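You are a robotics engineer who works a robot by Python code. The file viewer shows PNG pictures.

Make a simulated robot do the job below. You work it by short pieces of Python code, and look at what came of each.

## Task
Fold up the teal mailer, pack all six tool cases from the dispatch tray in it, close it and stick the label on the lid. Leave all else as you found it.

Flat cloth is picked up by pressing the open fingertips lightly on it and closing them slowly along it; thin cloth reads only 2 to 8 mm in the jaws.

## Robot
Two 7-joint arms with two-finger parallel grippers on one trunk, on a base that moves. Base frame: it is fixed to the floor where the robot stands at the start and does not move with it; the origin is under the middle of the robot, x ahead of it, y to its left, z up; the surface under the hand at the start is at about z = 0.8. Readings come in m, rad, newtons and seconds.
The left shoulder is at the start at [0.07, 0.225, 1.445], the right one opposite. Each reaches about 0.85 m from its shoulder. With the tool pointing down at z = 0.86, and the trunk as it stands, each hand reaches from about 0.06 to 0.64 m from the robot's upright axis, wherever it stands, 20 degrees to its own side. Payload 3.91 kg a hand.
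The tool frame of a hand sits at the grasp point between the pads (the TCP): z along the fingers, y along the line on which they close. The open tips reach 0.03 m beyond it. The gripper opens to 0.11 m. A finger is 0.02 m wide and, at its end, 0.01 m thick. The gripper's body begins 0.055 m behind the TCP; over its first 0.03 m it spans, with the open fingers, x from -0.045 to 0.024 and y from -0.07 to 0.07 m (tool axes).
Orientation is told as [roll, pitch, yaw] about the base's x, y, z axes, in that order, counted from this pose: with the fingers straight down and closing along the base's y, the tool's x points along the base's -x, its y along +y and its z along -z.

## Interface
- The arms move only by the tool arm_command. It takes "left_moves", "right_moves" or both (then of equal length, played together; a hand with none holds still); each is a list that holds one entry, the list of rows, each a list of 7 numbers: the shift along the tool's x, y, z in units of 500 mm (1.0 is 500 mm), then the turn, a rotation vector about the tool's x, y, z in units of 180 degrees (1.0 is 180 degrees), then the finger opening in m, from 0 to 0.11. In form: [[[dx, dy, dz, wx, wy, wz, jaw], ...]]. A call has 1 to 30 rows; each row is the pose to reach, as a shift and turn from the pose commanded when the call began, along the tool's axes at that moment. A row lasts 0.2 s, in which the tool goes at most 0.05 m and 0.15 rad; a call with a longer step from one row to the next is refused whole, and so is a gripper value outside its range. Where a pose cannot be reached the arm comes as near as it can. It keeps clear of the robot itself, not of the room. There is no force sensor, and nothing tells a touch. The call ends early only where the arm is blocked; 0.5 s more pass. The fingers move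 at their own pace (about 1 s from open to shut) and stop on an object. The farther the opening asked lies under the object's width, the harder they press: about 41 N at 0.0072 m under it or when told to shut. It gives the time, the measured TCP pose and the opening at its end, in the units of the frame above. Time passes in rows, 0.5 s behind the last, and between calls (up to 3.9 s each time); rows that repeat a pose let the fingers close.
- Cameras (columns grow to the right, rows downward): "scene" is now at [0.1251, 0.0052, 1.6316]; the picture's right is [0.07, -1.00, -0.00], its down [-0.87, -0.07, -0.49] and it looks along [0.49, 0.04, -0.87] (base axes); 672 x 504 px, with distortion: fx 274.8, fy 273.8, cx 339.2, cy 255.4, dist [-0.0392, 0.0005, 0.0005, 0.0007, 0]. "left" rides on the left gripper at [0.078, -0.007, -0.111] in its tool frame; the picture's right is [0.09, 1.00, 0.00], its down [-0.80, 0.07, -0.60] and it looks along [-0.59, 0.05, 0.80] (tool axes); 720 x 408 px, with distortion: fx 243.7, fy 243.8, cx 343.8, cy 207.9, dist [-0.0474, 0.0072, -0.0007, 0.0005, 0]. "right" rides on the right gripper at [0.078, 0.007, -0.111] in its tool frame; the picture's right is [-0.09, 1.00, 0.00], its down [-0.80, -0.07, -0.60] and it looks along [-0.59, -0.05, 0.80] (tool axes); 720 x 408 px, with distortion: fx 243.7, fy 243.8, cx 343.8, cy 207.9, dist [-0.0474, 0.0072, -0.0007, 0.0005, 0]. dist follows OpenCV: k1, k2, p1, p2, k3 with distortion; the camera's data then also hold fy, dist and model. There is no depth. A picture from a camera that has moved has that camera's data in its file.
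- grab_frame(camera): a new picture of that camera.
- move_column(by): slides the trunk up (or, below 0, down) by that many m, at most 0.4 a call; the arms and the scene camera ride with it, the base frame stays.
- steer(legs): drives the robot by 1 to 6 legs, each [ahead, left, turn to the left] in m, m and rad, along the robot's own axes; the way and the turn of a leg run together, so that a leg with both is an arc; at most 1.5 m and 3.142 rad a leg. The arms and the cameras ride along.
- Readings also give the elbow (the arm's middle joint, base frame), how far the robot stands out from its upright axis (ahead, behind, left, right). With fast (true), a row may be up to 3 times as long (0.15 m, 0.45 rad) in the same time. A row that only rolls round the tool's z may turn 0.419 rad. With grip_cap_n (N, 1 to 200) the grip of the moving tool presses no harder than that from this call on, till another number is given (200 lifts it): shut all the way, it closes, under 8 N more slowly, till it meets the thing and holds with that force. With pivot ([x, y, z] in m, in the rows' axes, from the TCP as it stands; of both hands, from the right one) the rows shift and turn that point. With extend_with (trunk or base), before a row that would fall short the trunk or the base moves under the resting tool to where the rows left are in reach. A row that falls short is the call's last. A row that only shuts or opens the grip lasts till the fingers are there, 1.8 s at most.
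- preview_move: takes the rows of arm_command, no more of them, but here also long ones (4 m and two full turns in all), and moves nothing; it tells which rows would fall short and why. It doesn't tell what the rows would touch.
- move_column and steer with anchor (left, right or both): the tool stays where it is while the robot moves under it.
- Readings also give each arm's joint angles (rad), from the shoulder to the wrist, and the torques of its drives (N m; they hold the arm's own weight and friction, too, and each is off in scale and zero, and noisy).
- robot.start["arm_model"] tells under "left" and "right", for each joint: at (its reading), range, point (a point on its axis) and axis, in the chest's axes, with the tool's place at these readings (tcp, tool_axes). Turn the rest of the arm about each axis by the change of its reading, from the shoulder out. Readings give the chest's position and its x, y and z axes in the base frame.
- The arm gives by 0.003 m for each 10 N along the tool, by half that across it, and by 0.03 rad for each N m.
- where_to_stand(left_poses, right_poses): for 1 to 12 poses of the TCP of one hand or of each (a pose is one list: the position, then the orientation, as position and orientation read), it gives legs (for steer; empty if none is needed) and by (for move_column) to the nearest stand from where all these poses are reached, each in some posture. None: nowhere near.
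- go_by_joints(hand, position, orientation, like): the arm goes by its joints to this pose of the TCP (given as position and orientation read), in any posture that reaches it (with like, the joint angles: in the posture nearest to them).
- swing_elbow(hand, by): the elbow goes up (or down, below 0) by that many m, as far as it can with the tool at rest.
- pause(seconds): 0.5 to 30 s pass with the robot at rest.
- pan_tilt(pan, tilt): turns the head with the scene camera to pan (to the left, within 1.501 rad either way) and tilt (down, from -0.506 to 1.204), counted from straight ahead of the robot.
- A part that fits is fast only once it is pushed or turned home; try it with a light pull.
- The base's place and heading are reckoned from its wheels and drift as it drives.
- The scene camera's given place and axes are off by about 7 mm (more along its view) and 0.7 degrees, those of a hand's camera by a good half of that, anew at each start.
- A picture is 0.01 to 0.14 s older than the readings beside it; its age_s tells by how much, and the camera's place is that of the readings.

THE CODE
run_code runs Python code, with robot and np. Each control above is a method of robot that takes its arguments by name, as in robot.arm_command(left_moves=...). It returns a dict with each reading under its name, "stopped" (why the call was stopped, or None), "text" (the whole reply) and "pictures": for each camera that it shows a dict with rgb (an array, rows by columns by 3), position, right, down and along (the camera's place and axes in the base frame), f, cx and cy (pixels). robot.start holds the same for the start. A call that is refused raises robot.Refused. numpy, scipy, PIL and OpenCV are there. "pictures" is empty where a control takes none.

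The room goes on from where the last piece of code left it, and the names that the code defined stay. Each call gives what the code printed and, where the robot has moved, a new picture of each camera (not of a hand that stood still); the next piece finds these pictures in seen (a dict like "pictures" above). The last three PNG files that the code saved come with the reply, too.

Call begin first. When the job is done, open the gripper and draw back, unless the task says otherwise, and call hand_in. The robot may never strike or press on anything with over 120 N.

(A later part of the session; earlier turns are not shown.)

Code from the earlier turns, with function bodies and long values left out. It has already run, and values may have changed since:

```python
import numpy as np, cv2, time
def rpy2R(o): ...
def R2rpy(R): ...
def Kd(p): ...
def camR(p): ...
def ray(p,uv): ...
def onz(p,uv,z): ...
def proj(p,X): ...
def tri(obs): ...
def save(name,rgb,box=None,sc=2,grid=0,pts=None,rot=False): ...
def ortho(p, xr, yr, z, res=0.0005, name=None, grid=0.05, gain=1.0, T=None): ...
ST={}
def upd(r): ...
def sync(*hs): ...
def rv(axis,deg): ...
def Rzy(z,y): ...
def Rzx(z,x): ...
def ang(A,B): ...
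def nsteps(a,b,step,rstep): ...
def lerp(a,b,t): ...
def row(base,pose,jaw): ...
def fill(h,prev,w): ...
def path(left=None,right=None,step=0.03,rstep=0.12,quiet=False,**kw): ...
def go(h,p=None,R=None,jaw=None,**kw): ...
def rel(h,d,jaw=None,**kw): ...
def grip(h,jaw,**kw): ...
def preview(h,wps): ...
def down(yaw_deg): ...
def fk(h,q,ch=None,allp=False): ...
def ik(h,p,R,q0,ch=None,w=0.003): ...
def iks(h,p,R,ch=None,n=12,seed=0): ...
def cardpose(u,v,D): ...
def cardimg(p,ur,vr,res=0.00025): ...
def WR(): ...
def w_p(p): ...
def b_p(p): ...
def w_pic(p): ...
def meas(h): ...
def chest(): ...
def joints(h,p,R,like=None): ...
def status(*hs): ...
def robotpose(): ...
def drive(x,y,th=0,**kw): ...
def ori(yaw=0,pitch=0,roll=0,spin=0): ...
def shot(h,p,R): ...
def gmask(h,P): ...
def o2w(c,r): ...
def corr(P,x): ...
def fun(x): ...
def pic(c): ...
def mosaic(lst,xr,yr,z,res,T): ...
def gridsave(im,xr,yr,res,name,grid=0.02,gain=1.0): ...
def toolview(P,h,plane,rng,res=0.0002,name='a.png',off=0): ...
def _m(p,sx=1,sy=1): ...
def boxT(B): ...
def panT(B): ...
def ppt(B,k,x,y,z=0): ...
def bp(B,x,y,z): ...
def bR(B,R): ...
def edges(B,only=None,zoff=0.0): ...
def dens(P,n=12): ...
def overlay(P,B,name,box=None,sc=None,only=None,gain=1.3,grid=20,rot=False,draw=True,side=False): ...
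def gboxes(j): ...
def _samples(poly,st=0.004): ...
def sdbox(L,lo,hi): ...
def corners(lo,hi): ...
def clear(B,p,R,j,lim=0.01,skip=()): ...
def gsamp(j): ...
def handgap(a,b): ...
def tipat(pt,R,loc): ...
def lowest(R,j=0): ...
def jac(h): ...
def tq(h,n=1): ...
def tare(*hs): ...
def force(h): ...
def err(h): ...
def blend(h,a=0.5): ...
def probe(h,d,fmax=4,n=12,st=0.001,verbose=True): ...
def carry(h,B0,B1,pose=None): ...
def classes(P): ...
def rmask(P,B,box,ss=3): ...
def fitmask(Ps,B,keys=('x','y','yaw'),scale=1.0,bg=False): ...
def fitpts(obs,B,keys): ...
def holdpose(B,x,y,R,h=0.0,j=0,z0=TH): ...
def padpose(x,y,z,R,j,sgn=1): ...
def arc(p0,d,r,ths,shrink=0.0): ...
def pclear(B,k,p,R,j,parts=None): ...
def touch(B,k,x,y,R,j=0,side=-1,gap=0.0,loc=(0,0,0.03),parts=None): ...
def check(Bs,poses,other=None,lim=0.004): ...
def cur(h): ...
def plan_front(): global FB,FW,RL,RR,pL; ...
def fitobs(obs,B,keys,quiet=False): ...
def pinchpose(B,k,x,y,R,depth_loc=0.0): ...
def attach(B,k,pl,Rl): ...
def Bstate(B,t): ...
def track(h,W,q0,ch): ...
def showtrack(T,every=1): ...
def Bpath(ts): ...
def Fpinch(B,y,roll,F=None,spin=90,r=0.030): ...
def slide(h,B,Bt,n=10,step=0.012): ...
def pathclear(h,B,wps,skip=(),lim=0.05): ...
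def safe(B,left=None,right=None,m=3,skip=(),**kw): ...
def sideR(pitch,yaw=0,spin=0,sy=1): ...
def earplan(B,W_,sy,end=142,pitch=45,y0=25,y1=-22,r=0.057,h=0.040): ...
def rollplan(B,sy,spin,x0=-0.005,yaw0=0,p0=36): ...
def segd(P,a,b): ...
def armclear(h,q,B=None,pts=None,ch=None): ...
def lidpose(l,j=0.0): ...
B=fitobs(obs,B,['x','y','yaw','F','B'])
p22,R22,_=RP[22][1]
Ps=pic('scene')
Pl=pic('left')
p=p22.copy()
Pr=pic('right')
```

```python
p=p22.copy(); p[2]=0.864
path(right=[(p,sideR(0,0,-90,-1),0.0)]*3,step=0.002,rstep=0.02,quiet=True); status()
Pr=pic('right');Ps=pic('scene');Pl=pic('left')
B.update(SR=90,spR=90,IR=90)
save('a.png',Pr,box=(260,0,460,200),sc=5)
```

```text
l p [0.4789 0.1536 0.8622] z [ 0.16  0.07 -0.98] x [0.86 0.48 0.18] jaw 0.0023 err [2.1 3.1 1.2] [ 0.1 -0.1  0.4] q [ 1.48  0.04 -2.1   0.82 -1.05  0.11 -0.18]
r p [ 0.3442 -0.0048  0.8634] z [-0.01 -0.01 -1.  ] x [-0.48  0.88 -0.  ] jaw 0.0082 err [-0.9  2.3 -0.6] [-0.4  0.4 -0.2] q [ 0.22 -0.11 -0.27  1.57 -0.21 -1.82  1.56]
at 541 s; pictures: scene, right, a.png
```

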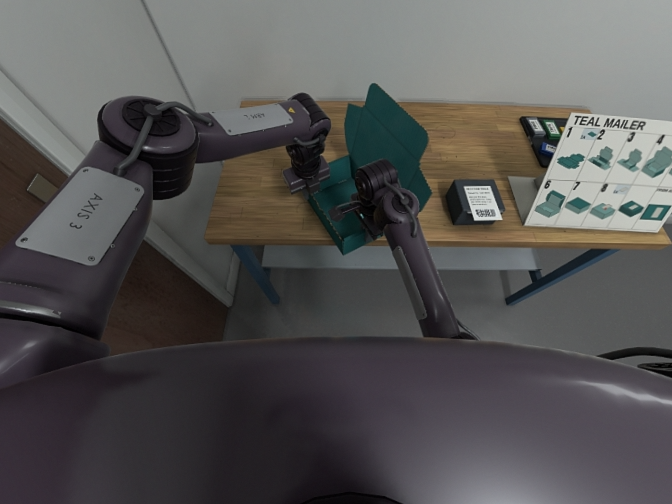

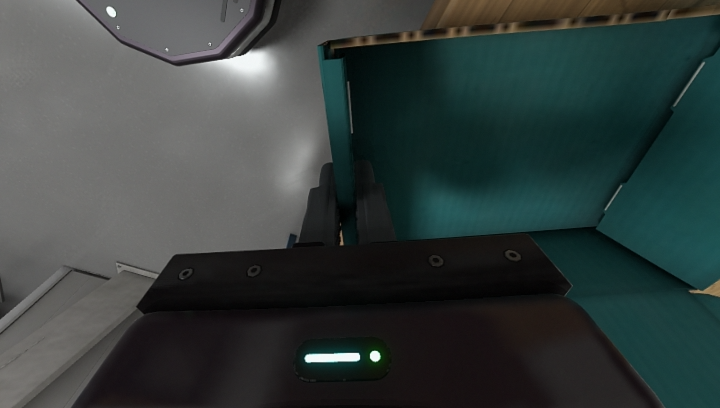

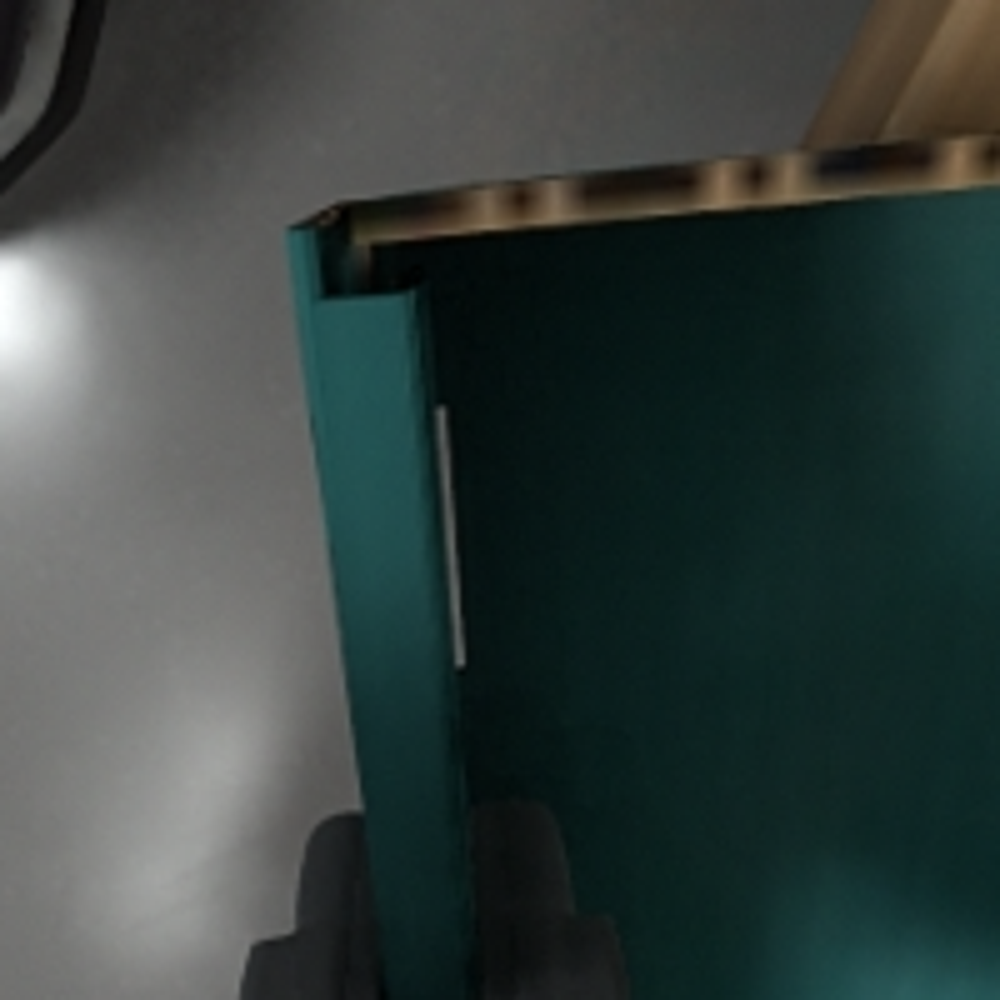

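```python
p,R=cur('left')[:2]
path(left=[(p,R,0.018)]*2,quiet=True)
p1=p-R[:,2]*0.075
print(path(left=[(p1,R,0.018)],step=0.012,quiet=True)); status()
Bt=dict(B); Bt.update(x=0.49,y=0.10,yaw=0)
def interpB(B0,B1,t):
    b=dict(B0)
    for k in ('x','y','yaw'): b[k]=B0[k]+(B1[k]-B0[k])*t
    return b
out=carry('right',B,Bt); print(out)
print(type(ST), ST.keys() if hasattr(ST,'keys') else ST)
print({k:(v if k!='pictures' and k!='text' else None) for k,v in ST.items()})
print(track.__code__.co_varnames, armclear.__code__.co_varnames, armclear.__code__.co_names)
```

```text
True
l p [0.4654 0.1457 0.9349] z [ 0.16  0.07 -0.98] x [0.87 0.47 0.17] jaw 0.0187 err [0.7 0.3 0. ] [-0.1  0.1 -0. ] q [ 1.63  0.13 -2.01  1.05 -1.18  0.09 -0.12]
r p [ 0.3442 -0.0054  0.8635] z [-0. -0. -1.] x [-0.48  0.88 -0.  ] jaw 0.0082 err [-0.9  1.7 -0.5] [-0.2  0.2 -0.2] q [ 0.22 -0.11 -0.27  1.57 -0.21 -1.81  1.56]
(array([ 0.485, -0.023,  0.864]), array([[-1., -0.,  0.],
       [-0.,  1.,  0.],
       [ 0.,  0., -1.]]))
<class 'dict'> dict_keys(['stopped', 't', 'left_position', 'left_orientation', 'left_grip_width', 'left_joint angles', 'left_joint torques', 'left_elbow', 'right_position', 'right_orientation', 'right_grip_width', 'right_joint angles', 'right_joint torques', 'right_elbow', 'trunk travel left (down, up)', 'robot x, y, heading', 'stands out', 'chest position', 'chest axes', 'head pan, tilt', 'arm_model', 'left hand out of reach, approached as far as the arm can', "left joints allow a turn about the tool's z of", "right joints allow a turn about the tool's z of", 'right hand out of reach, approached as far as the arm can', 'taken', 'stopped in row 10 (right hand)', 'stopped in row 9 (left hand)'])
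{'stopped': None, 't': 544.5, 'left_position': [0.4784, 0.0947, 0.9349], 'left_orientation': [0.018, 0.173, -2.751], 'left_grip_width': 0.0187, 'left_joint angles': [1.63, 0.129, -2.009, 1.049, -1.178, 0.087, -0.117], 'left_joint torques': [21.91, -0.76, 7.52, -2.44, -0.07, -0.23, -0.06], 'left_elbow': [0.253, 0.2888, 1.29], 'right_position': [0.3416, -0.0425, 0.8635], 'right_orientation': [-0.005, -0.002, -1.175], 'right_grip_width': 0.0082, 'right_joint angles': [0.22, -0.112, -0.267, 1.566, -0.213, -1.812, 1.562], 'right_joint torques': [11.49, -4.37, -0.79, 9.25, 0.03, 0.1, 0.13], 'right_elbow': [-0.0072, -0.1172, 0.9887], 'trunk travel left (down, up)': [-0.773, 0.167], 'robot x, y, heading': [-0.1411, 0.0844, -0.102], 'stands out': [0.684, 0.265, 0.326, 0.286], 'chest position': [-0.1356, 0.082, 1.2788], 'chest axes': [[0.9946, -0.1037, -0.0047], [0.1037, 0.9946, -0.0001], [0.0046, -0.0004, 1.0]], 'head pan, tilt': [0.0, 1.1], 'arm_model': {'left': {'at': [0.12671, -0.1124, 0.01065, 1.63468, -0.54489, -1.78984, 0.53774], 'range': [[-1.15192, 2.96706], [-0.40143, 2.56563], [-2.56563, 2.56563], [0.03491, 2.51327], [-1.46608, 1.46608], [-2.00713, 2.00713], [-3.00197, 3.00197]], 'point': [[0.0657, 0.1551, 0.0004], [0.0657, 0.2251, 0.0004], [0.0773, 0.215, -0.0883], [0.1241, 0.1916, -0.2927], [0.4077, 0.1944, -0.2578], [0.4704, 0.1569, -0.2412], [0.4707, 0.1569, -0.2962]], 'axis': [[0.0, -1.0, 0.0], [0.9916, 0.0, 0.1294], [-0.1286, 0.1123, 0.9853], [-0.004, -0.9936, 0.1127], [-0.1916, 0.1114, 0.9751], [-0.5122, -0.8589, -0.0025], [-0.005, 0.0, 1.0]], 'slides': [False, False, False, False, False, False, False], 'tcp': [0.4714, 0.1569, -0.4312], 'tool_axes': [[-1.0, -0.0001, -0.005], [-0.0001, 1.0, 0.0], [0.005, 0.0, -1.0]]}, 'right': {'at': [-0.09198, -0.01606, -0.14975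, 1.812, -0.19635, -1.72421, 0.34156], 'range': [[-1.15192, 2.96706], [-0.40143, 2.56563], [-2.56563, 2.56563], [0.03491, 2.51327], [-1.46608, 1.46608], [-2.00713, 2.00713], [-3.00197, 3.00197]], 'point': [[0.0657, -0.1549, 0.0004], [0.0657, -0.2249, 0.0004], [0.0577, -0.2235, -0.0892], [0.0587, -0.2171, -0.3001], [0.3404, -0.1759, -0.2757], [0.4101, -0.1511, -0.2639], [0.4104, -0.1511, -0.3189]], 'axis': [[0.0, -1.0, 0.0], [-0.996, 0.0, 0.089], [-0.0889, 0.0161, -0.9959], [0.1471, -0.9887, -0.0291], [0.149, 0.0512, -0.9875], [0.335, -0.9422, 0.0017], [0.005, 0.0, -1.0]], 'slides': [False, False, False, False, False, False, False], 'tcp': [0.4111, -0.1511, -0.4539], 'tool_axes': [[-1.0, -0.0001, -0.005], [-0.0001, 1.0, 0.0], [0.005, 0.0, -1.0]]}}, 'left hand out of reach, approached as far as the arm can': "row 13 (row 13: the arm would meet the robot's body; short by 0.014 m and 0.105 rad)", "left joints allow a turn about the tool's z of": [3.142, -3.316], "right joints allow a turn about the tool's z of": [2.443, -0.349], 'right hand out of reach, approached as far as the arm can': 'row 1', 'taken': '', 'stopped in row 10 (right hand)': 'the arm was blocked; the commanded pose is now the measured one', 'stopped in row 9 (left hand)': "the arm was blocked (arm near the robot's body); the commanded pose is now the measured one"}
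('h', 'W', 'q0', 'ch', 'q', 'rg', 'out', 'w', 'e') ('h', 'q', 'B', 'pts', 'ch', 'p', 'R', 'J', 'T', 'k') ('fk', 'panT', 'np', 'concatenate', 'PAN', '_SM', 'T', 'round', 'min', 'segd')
at 545 s; pictures: scene, left
```

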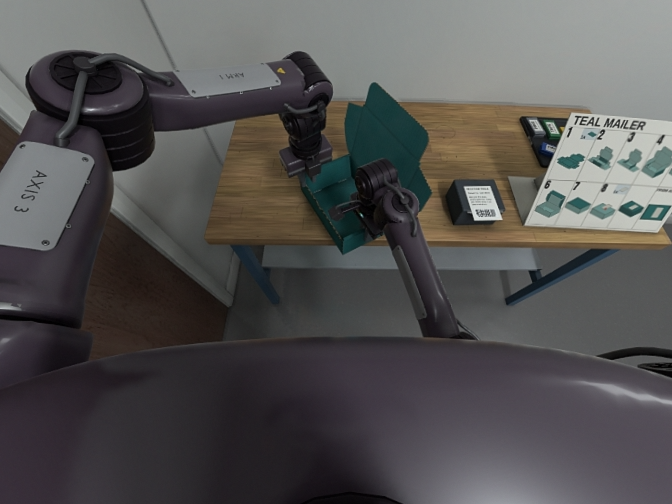

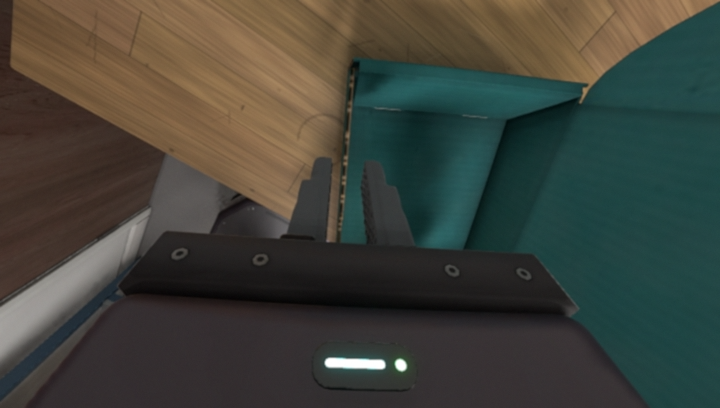

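```python
p,R=cur('left')[:2]
wl=[(np.array([0.42,0.25,0.97]),R,0.018),(np.array([0.36,0.32,0.98]),R,0.018)]
print(preview('left',wl))
q=np.array(ST['left_joint angles'])
try:
    T=track('left',[(p,R,0)]+wl,q,None); showtrack(T)
except Exception as e: print('E',e)
Bt=dict(B); Bt.update(x=0.47,y=0.08,yaw=0)
def Bmid(t):
    b=interpB(B,Bt,t); return b
wr=[carry('right',B,Bmid(t))+(0.0,) for t in np.linspace(0.1,1,10)]
print(preview('right',wr))
q=np.array(ST['right_joint angles'])
T=track('right',wr,q,None); showtrack(T)
print(T[0])
for t,e in zip(np.linspace(0.1,1,10),T):
    qq=e[0] if isinstance(e,tuple) else e
    try: print(round(t,1),armclear('right',qq,Bmid(t)))
    except Exception as ex: print(ex); break
```

```text
every row is in reach
   [ 1.62  0.12 -2.02  1.02 -1.17  0.1  -0.13] 0.0 0.29 [0.22 0.31 1.28]
   [ 1.75  0.52 -2.01  1.47 -1.2   0.02 -0.13] 0.0 0.27 [0.19 0.43 1.32]
   [ 1.83  0.83 -2.05  1.77 -1.22 -0.05 -0.15] 0.0 0.25 [0.13 0.5  1.33]
every row is in reach
   [ 0.25 -0.12 -0.22  1.52 -0.26 -1.8   1.46] 0.0 0.21 [ 0.01 -0.12  1.  ]
   [ 0.27 -0.12 -0.18  1.49 -0.31 -1.79  1.37] 0.0 0.22 [ 0.02 -0.12  1.  ]
   [ 0.31 -0.13 -0.15  1.45 -0.36 -1.78  1.28] 0.0 0.22 [ 0.03 -0.12  1.  ]
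   [ 0.34 -0.13 -0.12  1.4  -0.41 -1.77  1.2 ] 0.0 0.23 [ 0.04 -0.12  1.01]
   [ 0.39 -0.13 -0.09  1.35 -0.45 -1.76  1.12] 0.0 0.25 [ 0.05 -0.12  1.01]
   [ 0.43 -0.13 -0.07  1.28 -0.5  -1.75  1.04] 0.0 0.26 [ 0.07 -0.12  1.02]
   [ 0.49 -0.12 -0.06  1.21 -0.54 -1.72  0.96] 0.0 0.28 [ 0.08 -0.12  1.02]
   [ 0.55 -0.11 -0.05  1.13 -0.57 -1.7   0.89] 0.0 0.29 [ 0.09 -0.12  1.03]
   [ 0.61 -0.1  -0.06  1.03 -0.6  -1.66  0.82] 0.0 0.3 [ 0.11 -0.12  1.05]
   [ 0.68 -0.09 -0.07  0.92 -0.62 -1.62  0.74] 0.0 0.31 [ 0.13 -0.13  1.06]
(array([ 0.2491, -0.1187, -0.2208,  1.5207, -0.2642, -1.7959,  1.463 ]), np.float64(1.0021619357238633e-06), np.float64(0.21123690286941987), array([ 0.0145, -0.1175,  0.9953]))
0.1 60
0.2 60
0.3 60
0.4 60
0.5 60
0.6 60
0.7 60
0.8 60
0.9 60
1.0 60
at 545 s; pictures: scene
```

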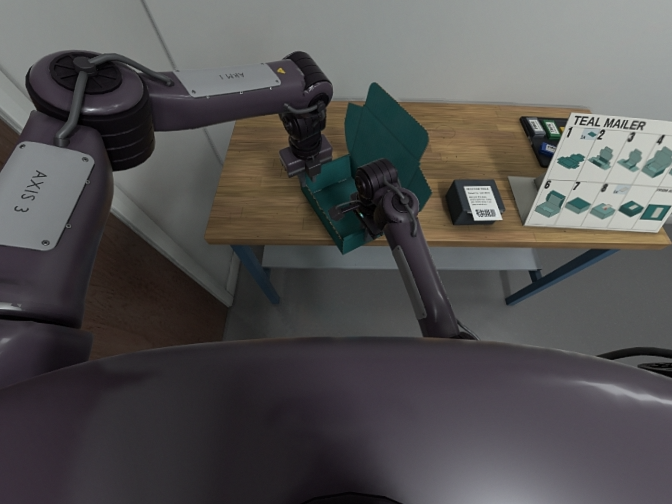

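```python
print(path(left=wl,step=0.02,quiet=True))
Bt=dict(B); Bt.update(x=0.47,y=0.08,yaw=0)
wr=[carry('right',B,interpB(B,Bt,t))+(0.0,) for t in np.linspace(0.05,1,20)]
ok=path(right=wr,step=0.012,rstep=0.06,quiet=True); print(ok); status()
if ok: B=Bt
Pr=pic('right');Ps=pic('scene');Pl=pic('left')
overlay(Ps,B,'a.png',box=(250,50,470,270)); save('b.png',Pr)
```

```text
True
True
l p [0.3618 0.3204 0.9799] z [ 0.16  0.07 -0.98] x [0.87 0.47 0.18] jaw 0.0187 err [ 1.8  0.4 -0.1] [ 0.  -0.1 -0.1] q [ 1.85  0.83 -2.06  1.79 -1.21 -0.05 -0.14]
r p [ 0.4628 -0.0399  0.8636] z [ 0. -0. -1.] x [-1.  0. -0.] jaw 0.0082 err [-2.2  3.1 -0.4] [-0.1 -0.3 -0.2] q [ 0.65 -0.1  -0.07  0.98 -0.6  -1.64  0.72]
at 552 s; pictures: scene, right, left, a.png, b.png
```

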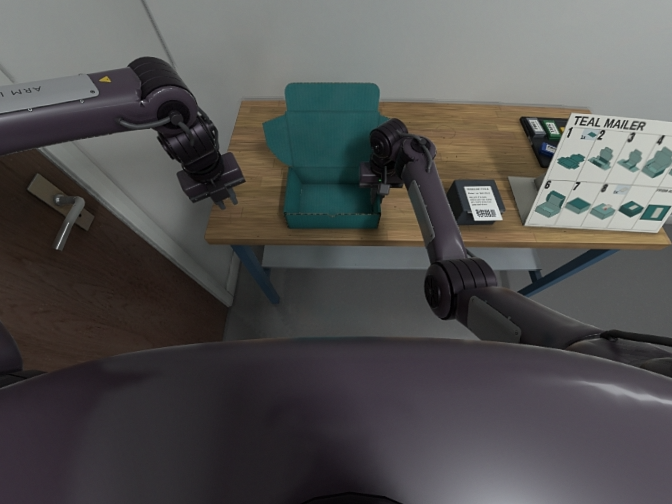

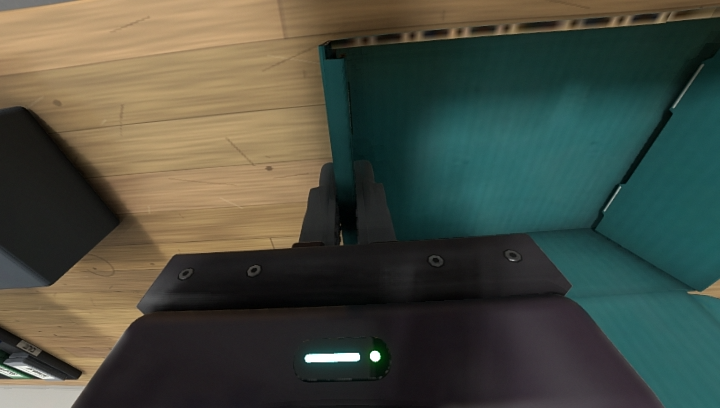

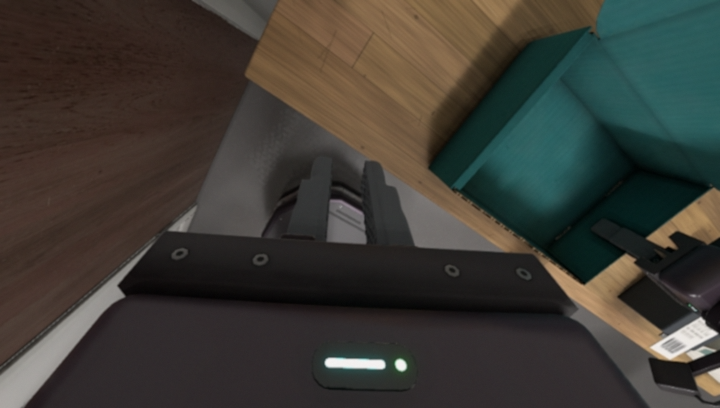

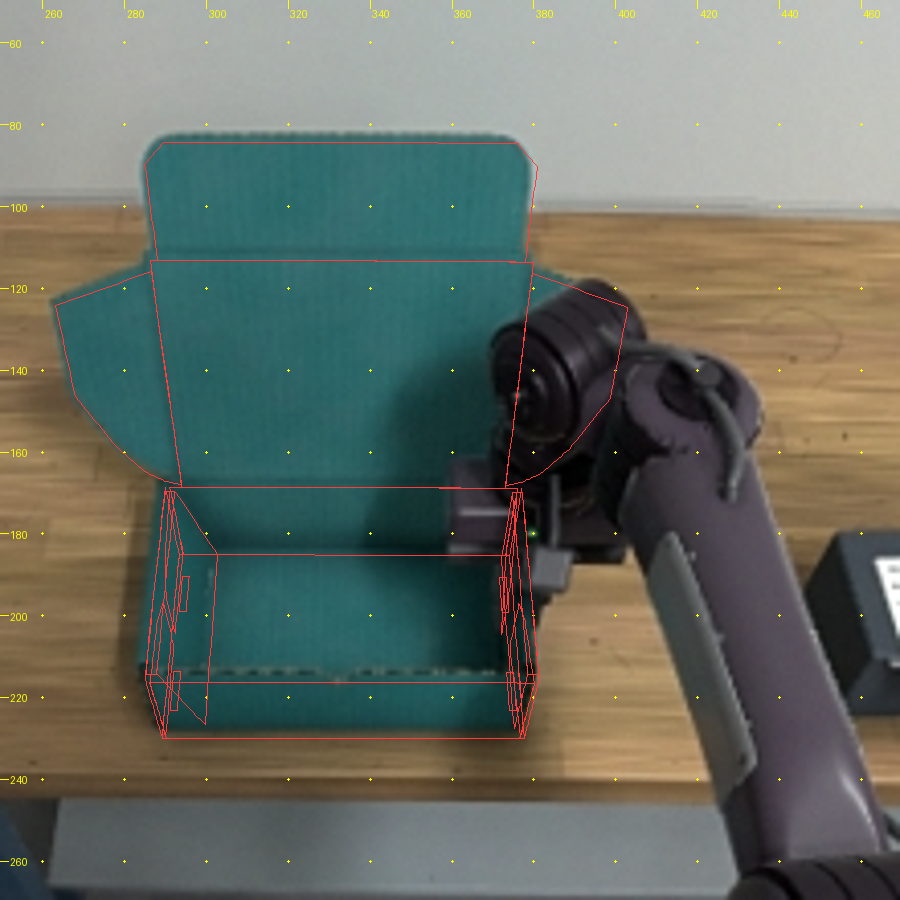

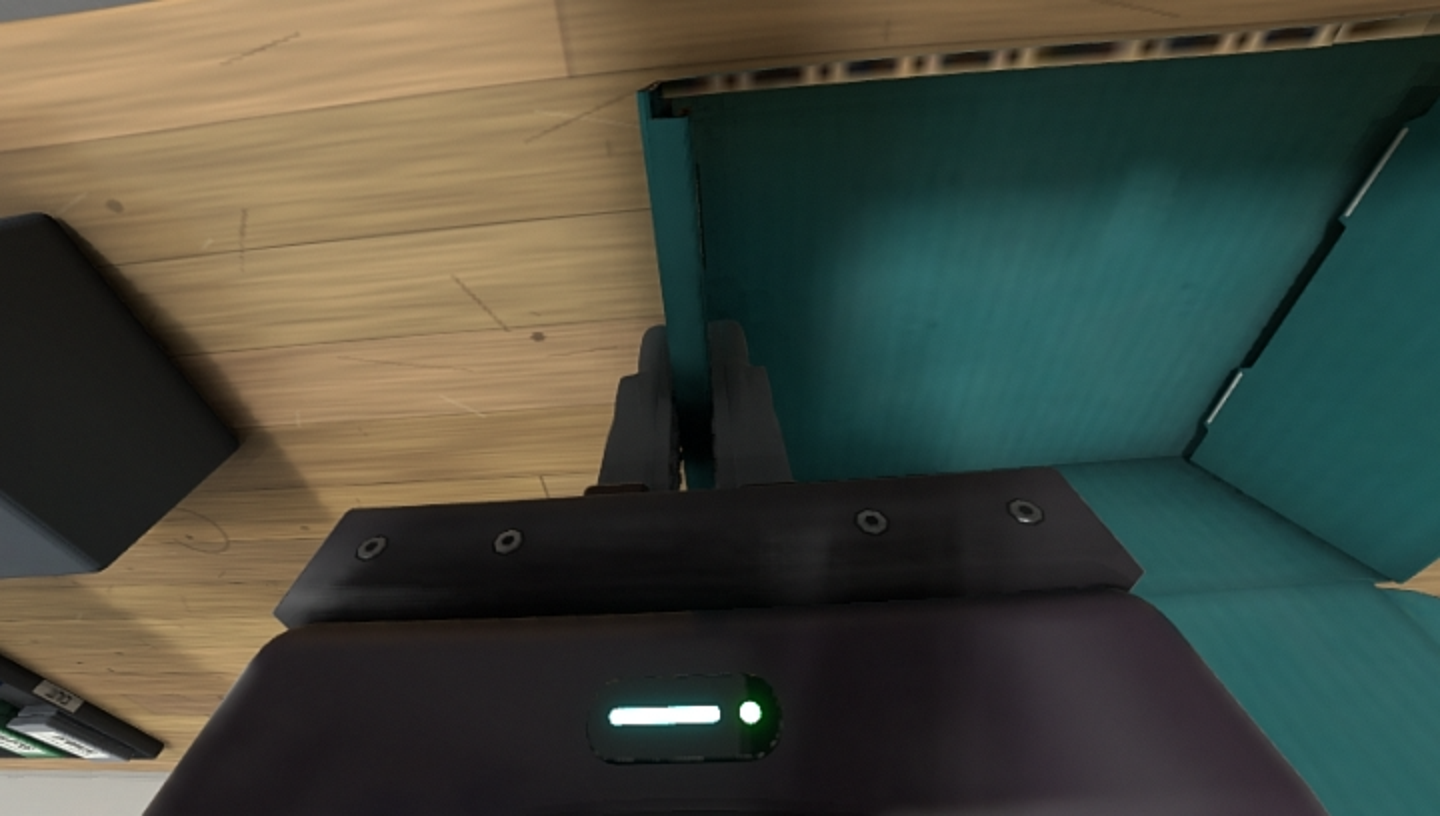

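```python
save('a.png',Pl,box=(520,140,720,300),sc=6)
p,R=cur('right')[:2]
path(right=[(p,R,0.0)]*3,quiet=True,grip_cap_n=25)
tare('right'); status()
for i in range(6):
    p=p-np.array([0,0,0.003])
    ok=path(right=[(p,R,0.0)],step=0.002,quiet=True)
    print(i,ok,np.round(meas('right')[0],4),np.round(force('right'),1),ST['right_grip_width'])
    if not ok or abs(force('right')[2])>50: break
Pl=pic('left');Pr=pic('right')
save('b.png',Pl,box=(520,140,720,300),sc=6);save('c.png',Pr,box=(260,0,460,200),sc=5)
```

```text
l p [0.3618 0.3203 0.9799] z [ 0.16  0.07 -0.98] x [0.87 0.47 0.18] jaw 0.0187 err [ 1.8  0.3 -0.1] [ 0.  -0.1 -0.1] q [ 1.85  0.83 -2.06  1.79 -1.21 -0.05 -0.14]
r p [ 0.4646 -0.0406  0.8647] z [ 0.   -0.01 -1.  ] x [-1.  0. -0.] jaw 0.0085 err [-0.4  2.4  0.7] [-0.5 -0.2 -0.2] q [ 0.65 -0.1  -0.07  0.98 -0.6  -1.64  0.72]
0 True [ 0.4635 -0.041   0.8622] [0.1 0.4 0.7] 0.0085
1 True [ 0.4646 -0.0408  0.8604] [-1.   0.8  4.9] 0.0085
2 True [ 0.4648 -0.0407  0.8604] [-2.2  0.2 11.3] 0.0085
3 True [ 0.4648 -0.0406  0.8604] [-4.8 -0.2 17.2] 0.0085
4 True [ 0.4648 -0.0406  0.8604] [-8.5  0.7 22.4] 0.0085
5 True [ 0.4649 -0.0406  0.8599] [-9.8  0.5 29.2] 0.0086
at 556 s; pictures: scene, a.png, b.png, c.png
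```

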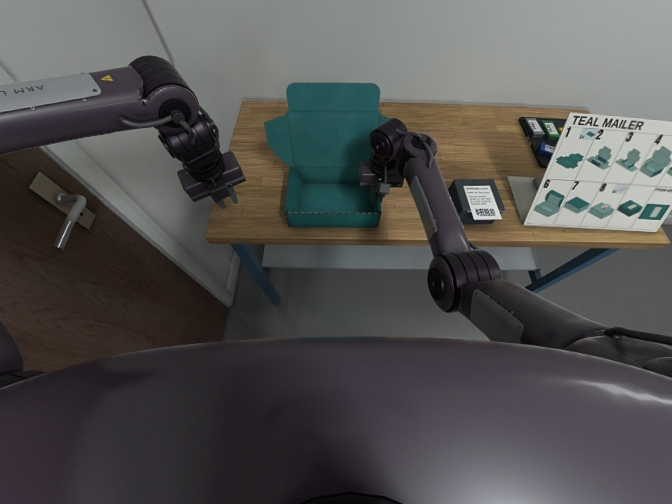

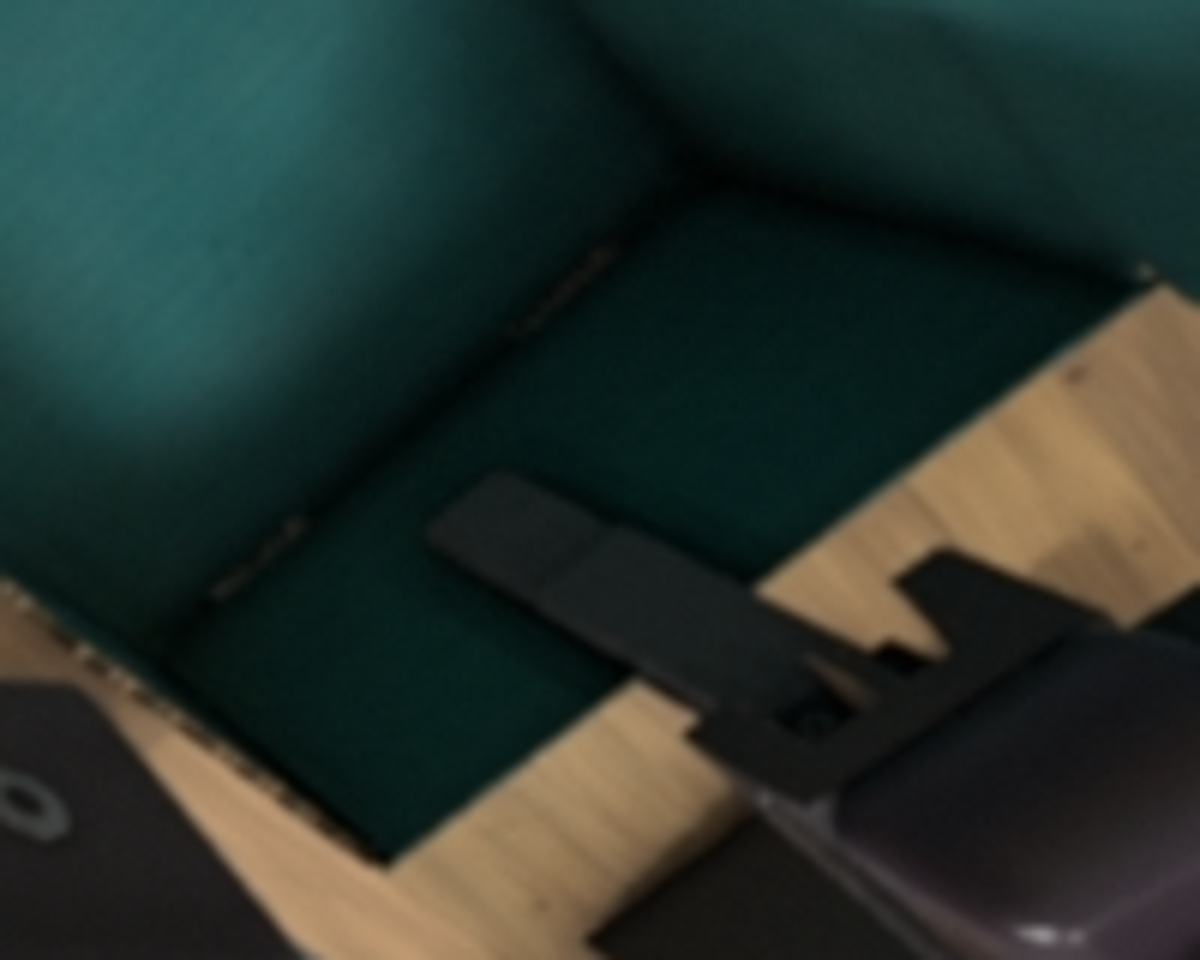

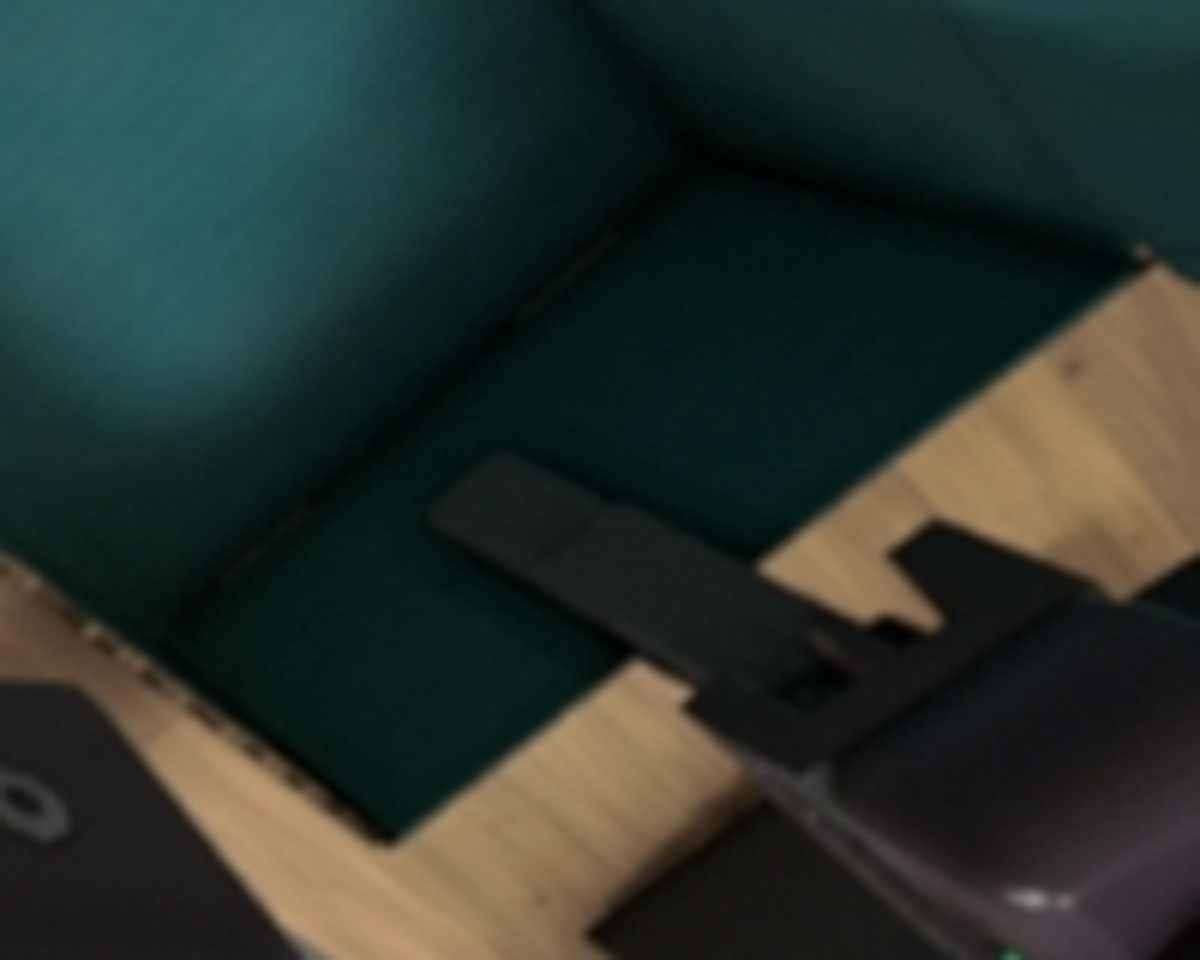

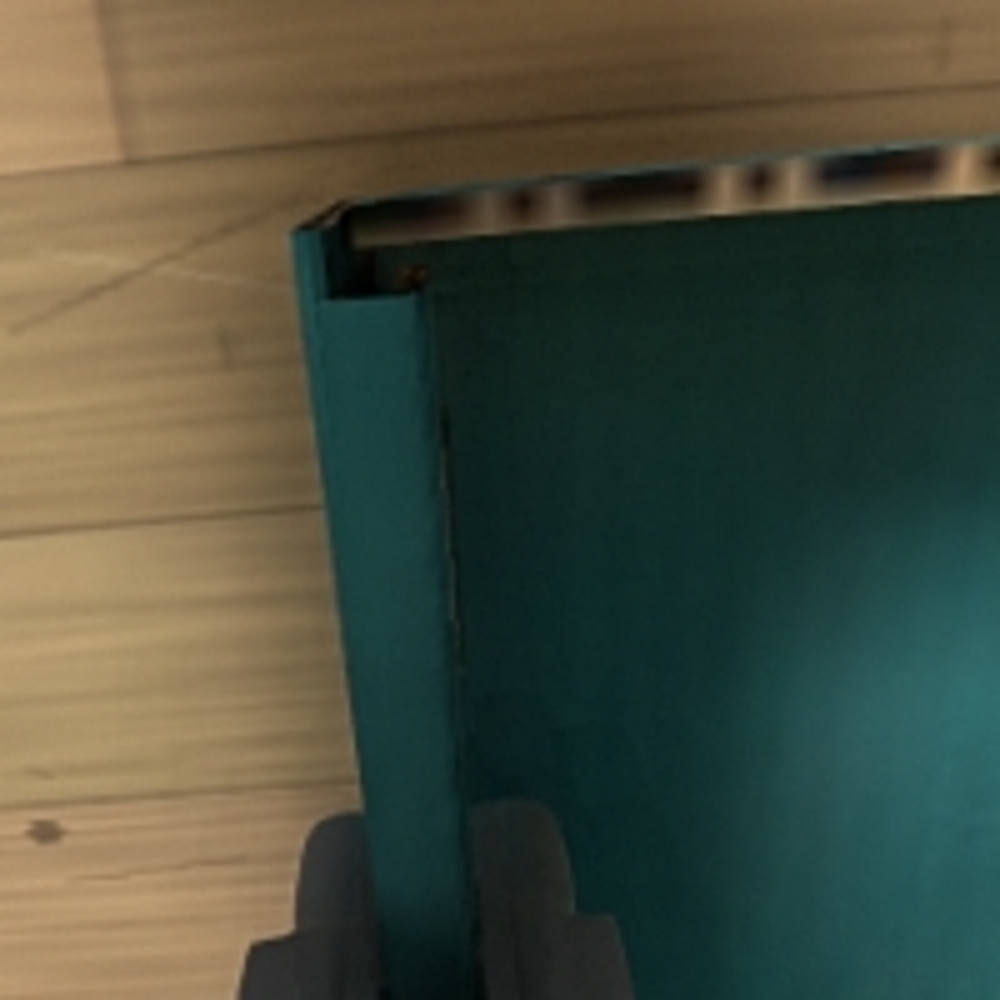

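```python
for cap in (20,16):
    path(right=[(p,R,0.0)]*3,quiet=True,grip_cap_n=cap)
    print(cap,np.round(meas('right')[0],4),np.round(force('right'),1),ST['right_grip_width'])
    if meas('right')[0][2]<0.855: break
Pl=pic('left');save('a.png',Pl,box=(520,140,720,300),sc=6)
Pr=pic('right');save('c.png',Pr,box=(260,0,460,200),sc=5)
```

```text
20 [ 0.4664 -0.0405  0.8555] [-4.2  0.6 18.7] 0.0093
16 [ 0.4664 -0.0405  0.8555] [-4.1  0.7 19.1] 0.0087
at 558 s; pictures: scene, right, a.png, c.png
```

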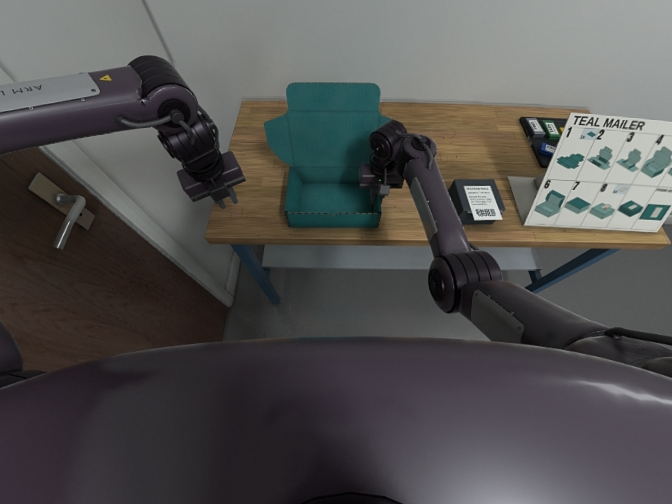

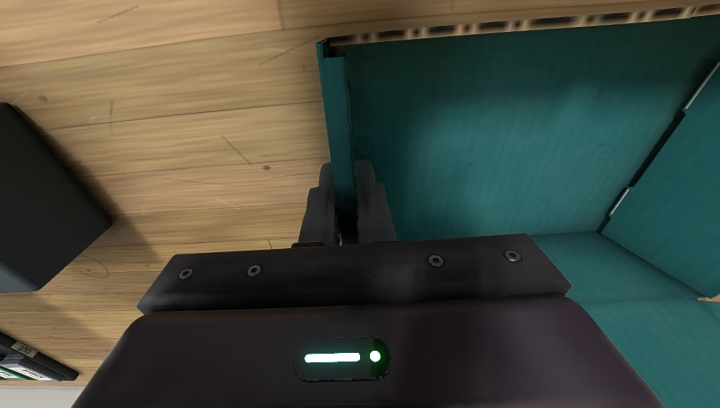

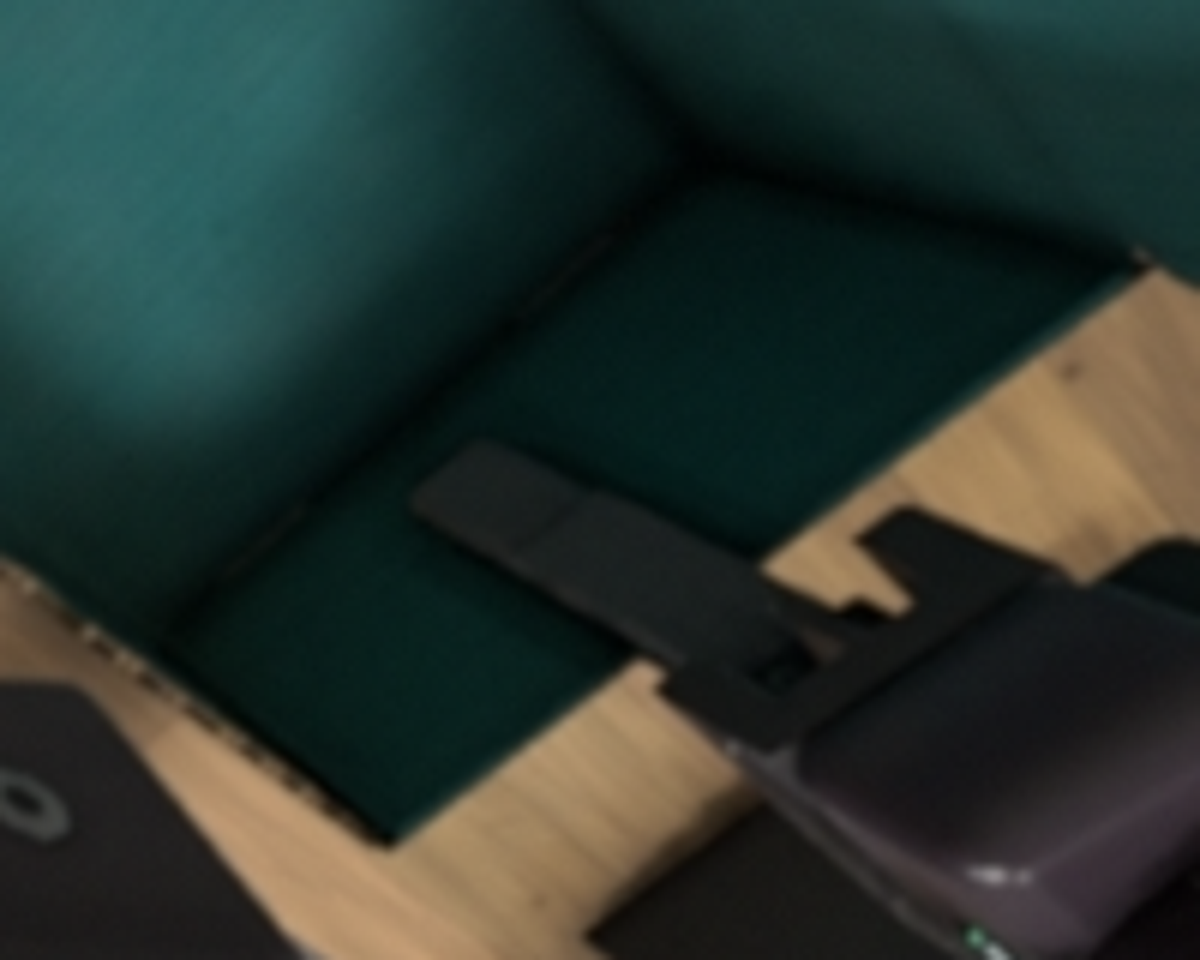

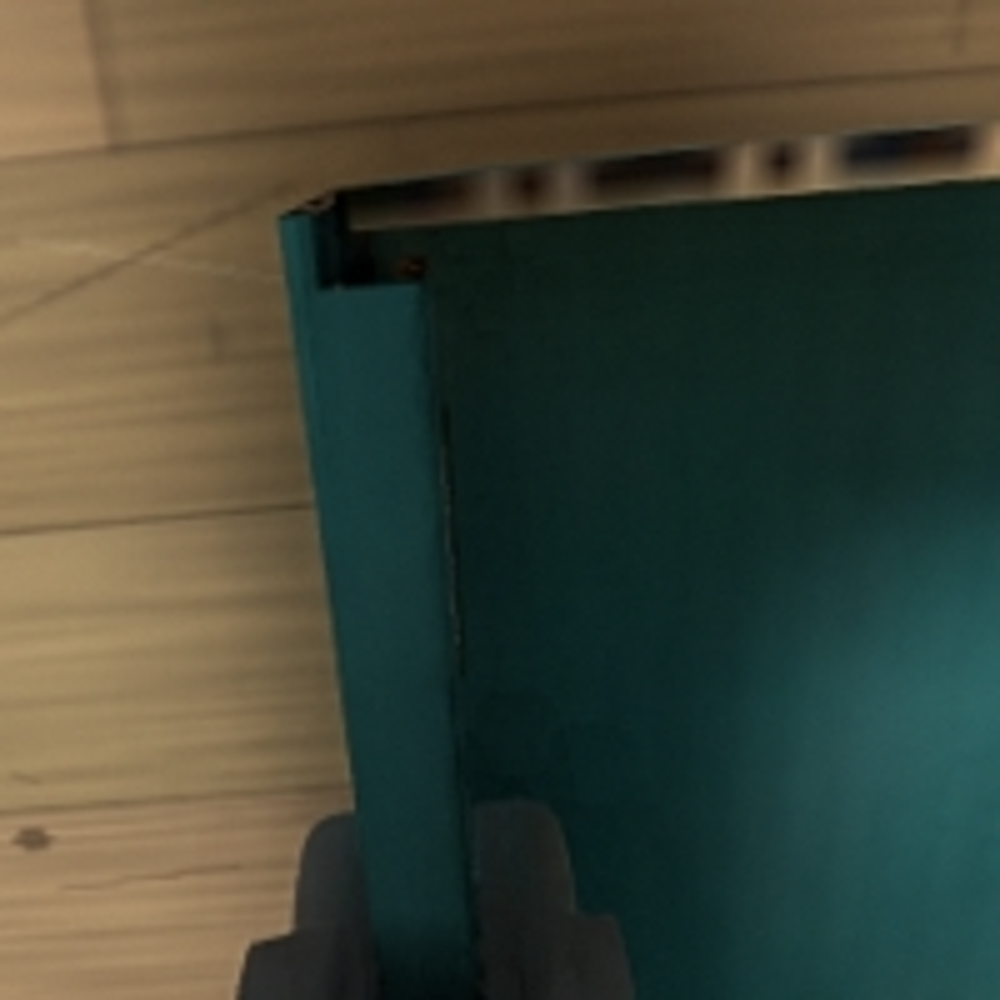

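```python
for cap in (10,6):
    path(right=[(p,R,0.0)]*3,quiet=True,grip_cap_n=cap)
    print(cap,np.round(meas('right')[0],4),np.round(force('right'),1),ST['right_grip_width'])
path(right=[(p,R,0.018)]*3,quiet=True,grip_cap_n=200); status()
Pl=pic('left');save('a.png',Pl,box=(520,140,720,300),sc=6)
Pr=pic('right');save('c.png',Pr,box=(260,0,460,200),sc=5)
```

```text
10 [ 0.4669 -0.0397  0.8519] [-1.   1.3 12.6] 0.0094
6 [ 0.4669 -0.0398  0.8518] [ 0.1  1.5 10.9] 0.0093
l p [0.3631 0.3212 0.9804] z [ 0.16  0.07 -0.98] x [0.87 0.47 0.18] jaw 0.0187 err [3.1 1.2 0.4] [ 0.  -0.1 -0.1] q [ 1.85  0.83 -2.06  1.79 -1.21 -0.05 -0.14]
r p [ 0.4644 -0.0417  0.8472] z [ 0. -0. -1.] x [-1.  0. -0.] jaw 0.0187 err [-0.6  1.3  1.2] [-0.1 -0.2 -0.2] q [ 0.67 -0.08 -0.1   0.91 -0.66 -1.57  0.79]
at 560 s; pictures: scene, right, a.png, c.png
```

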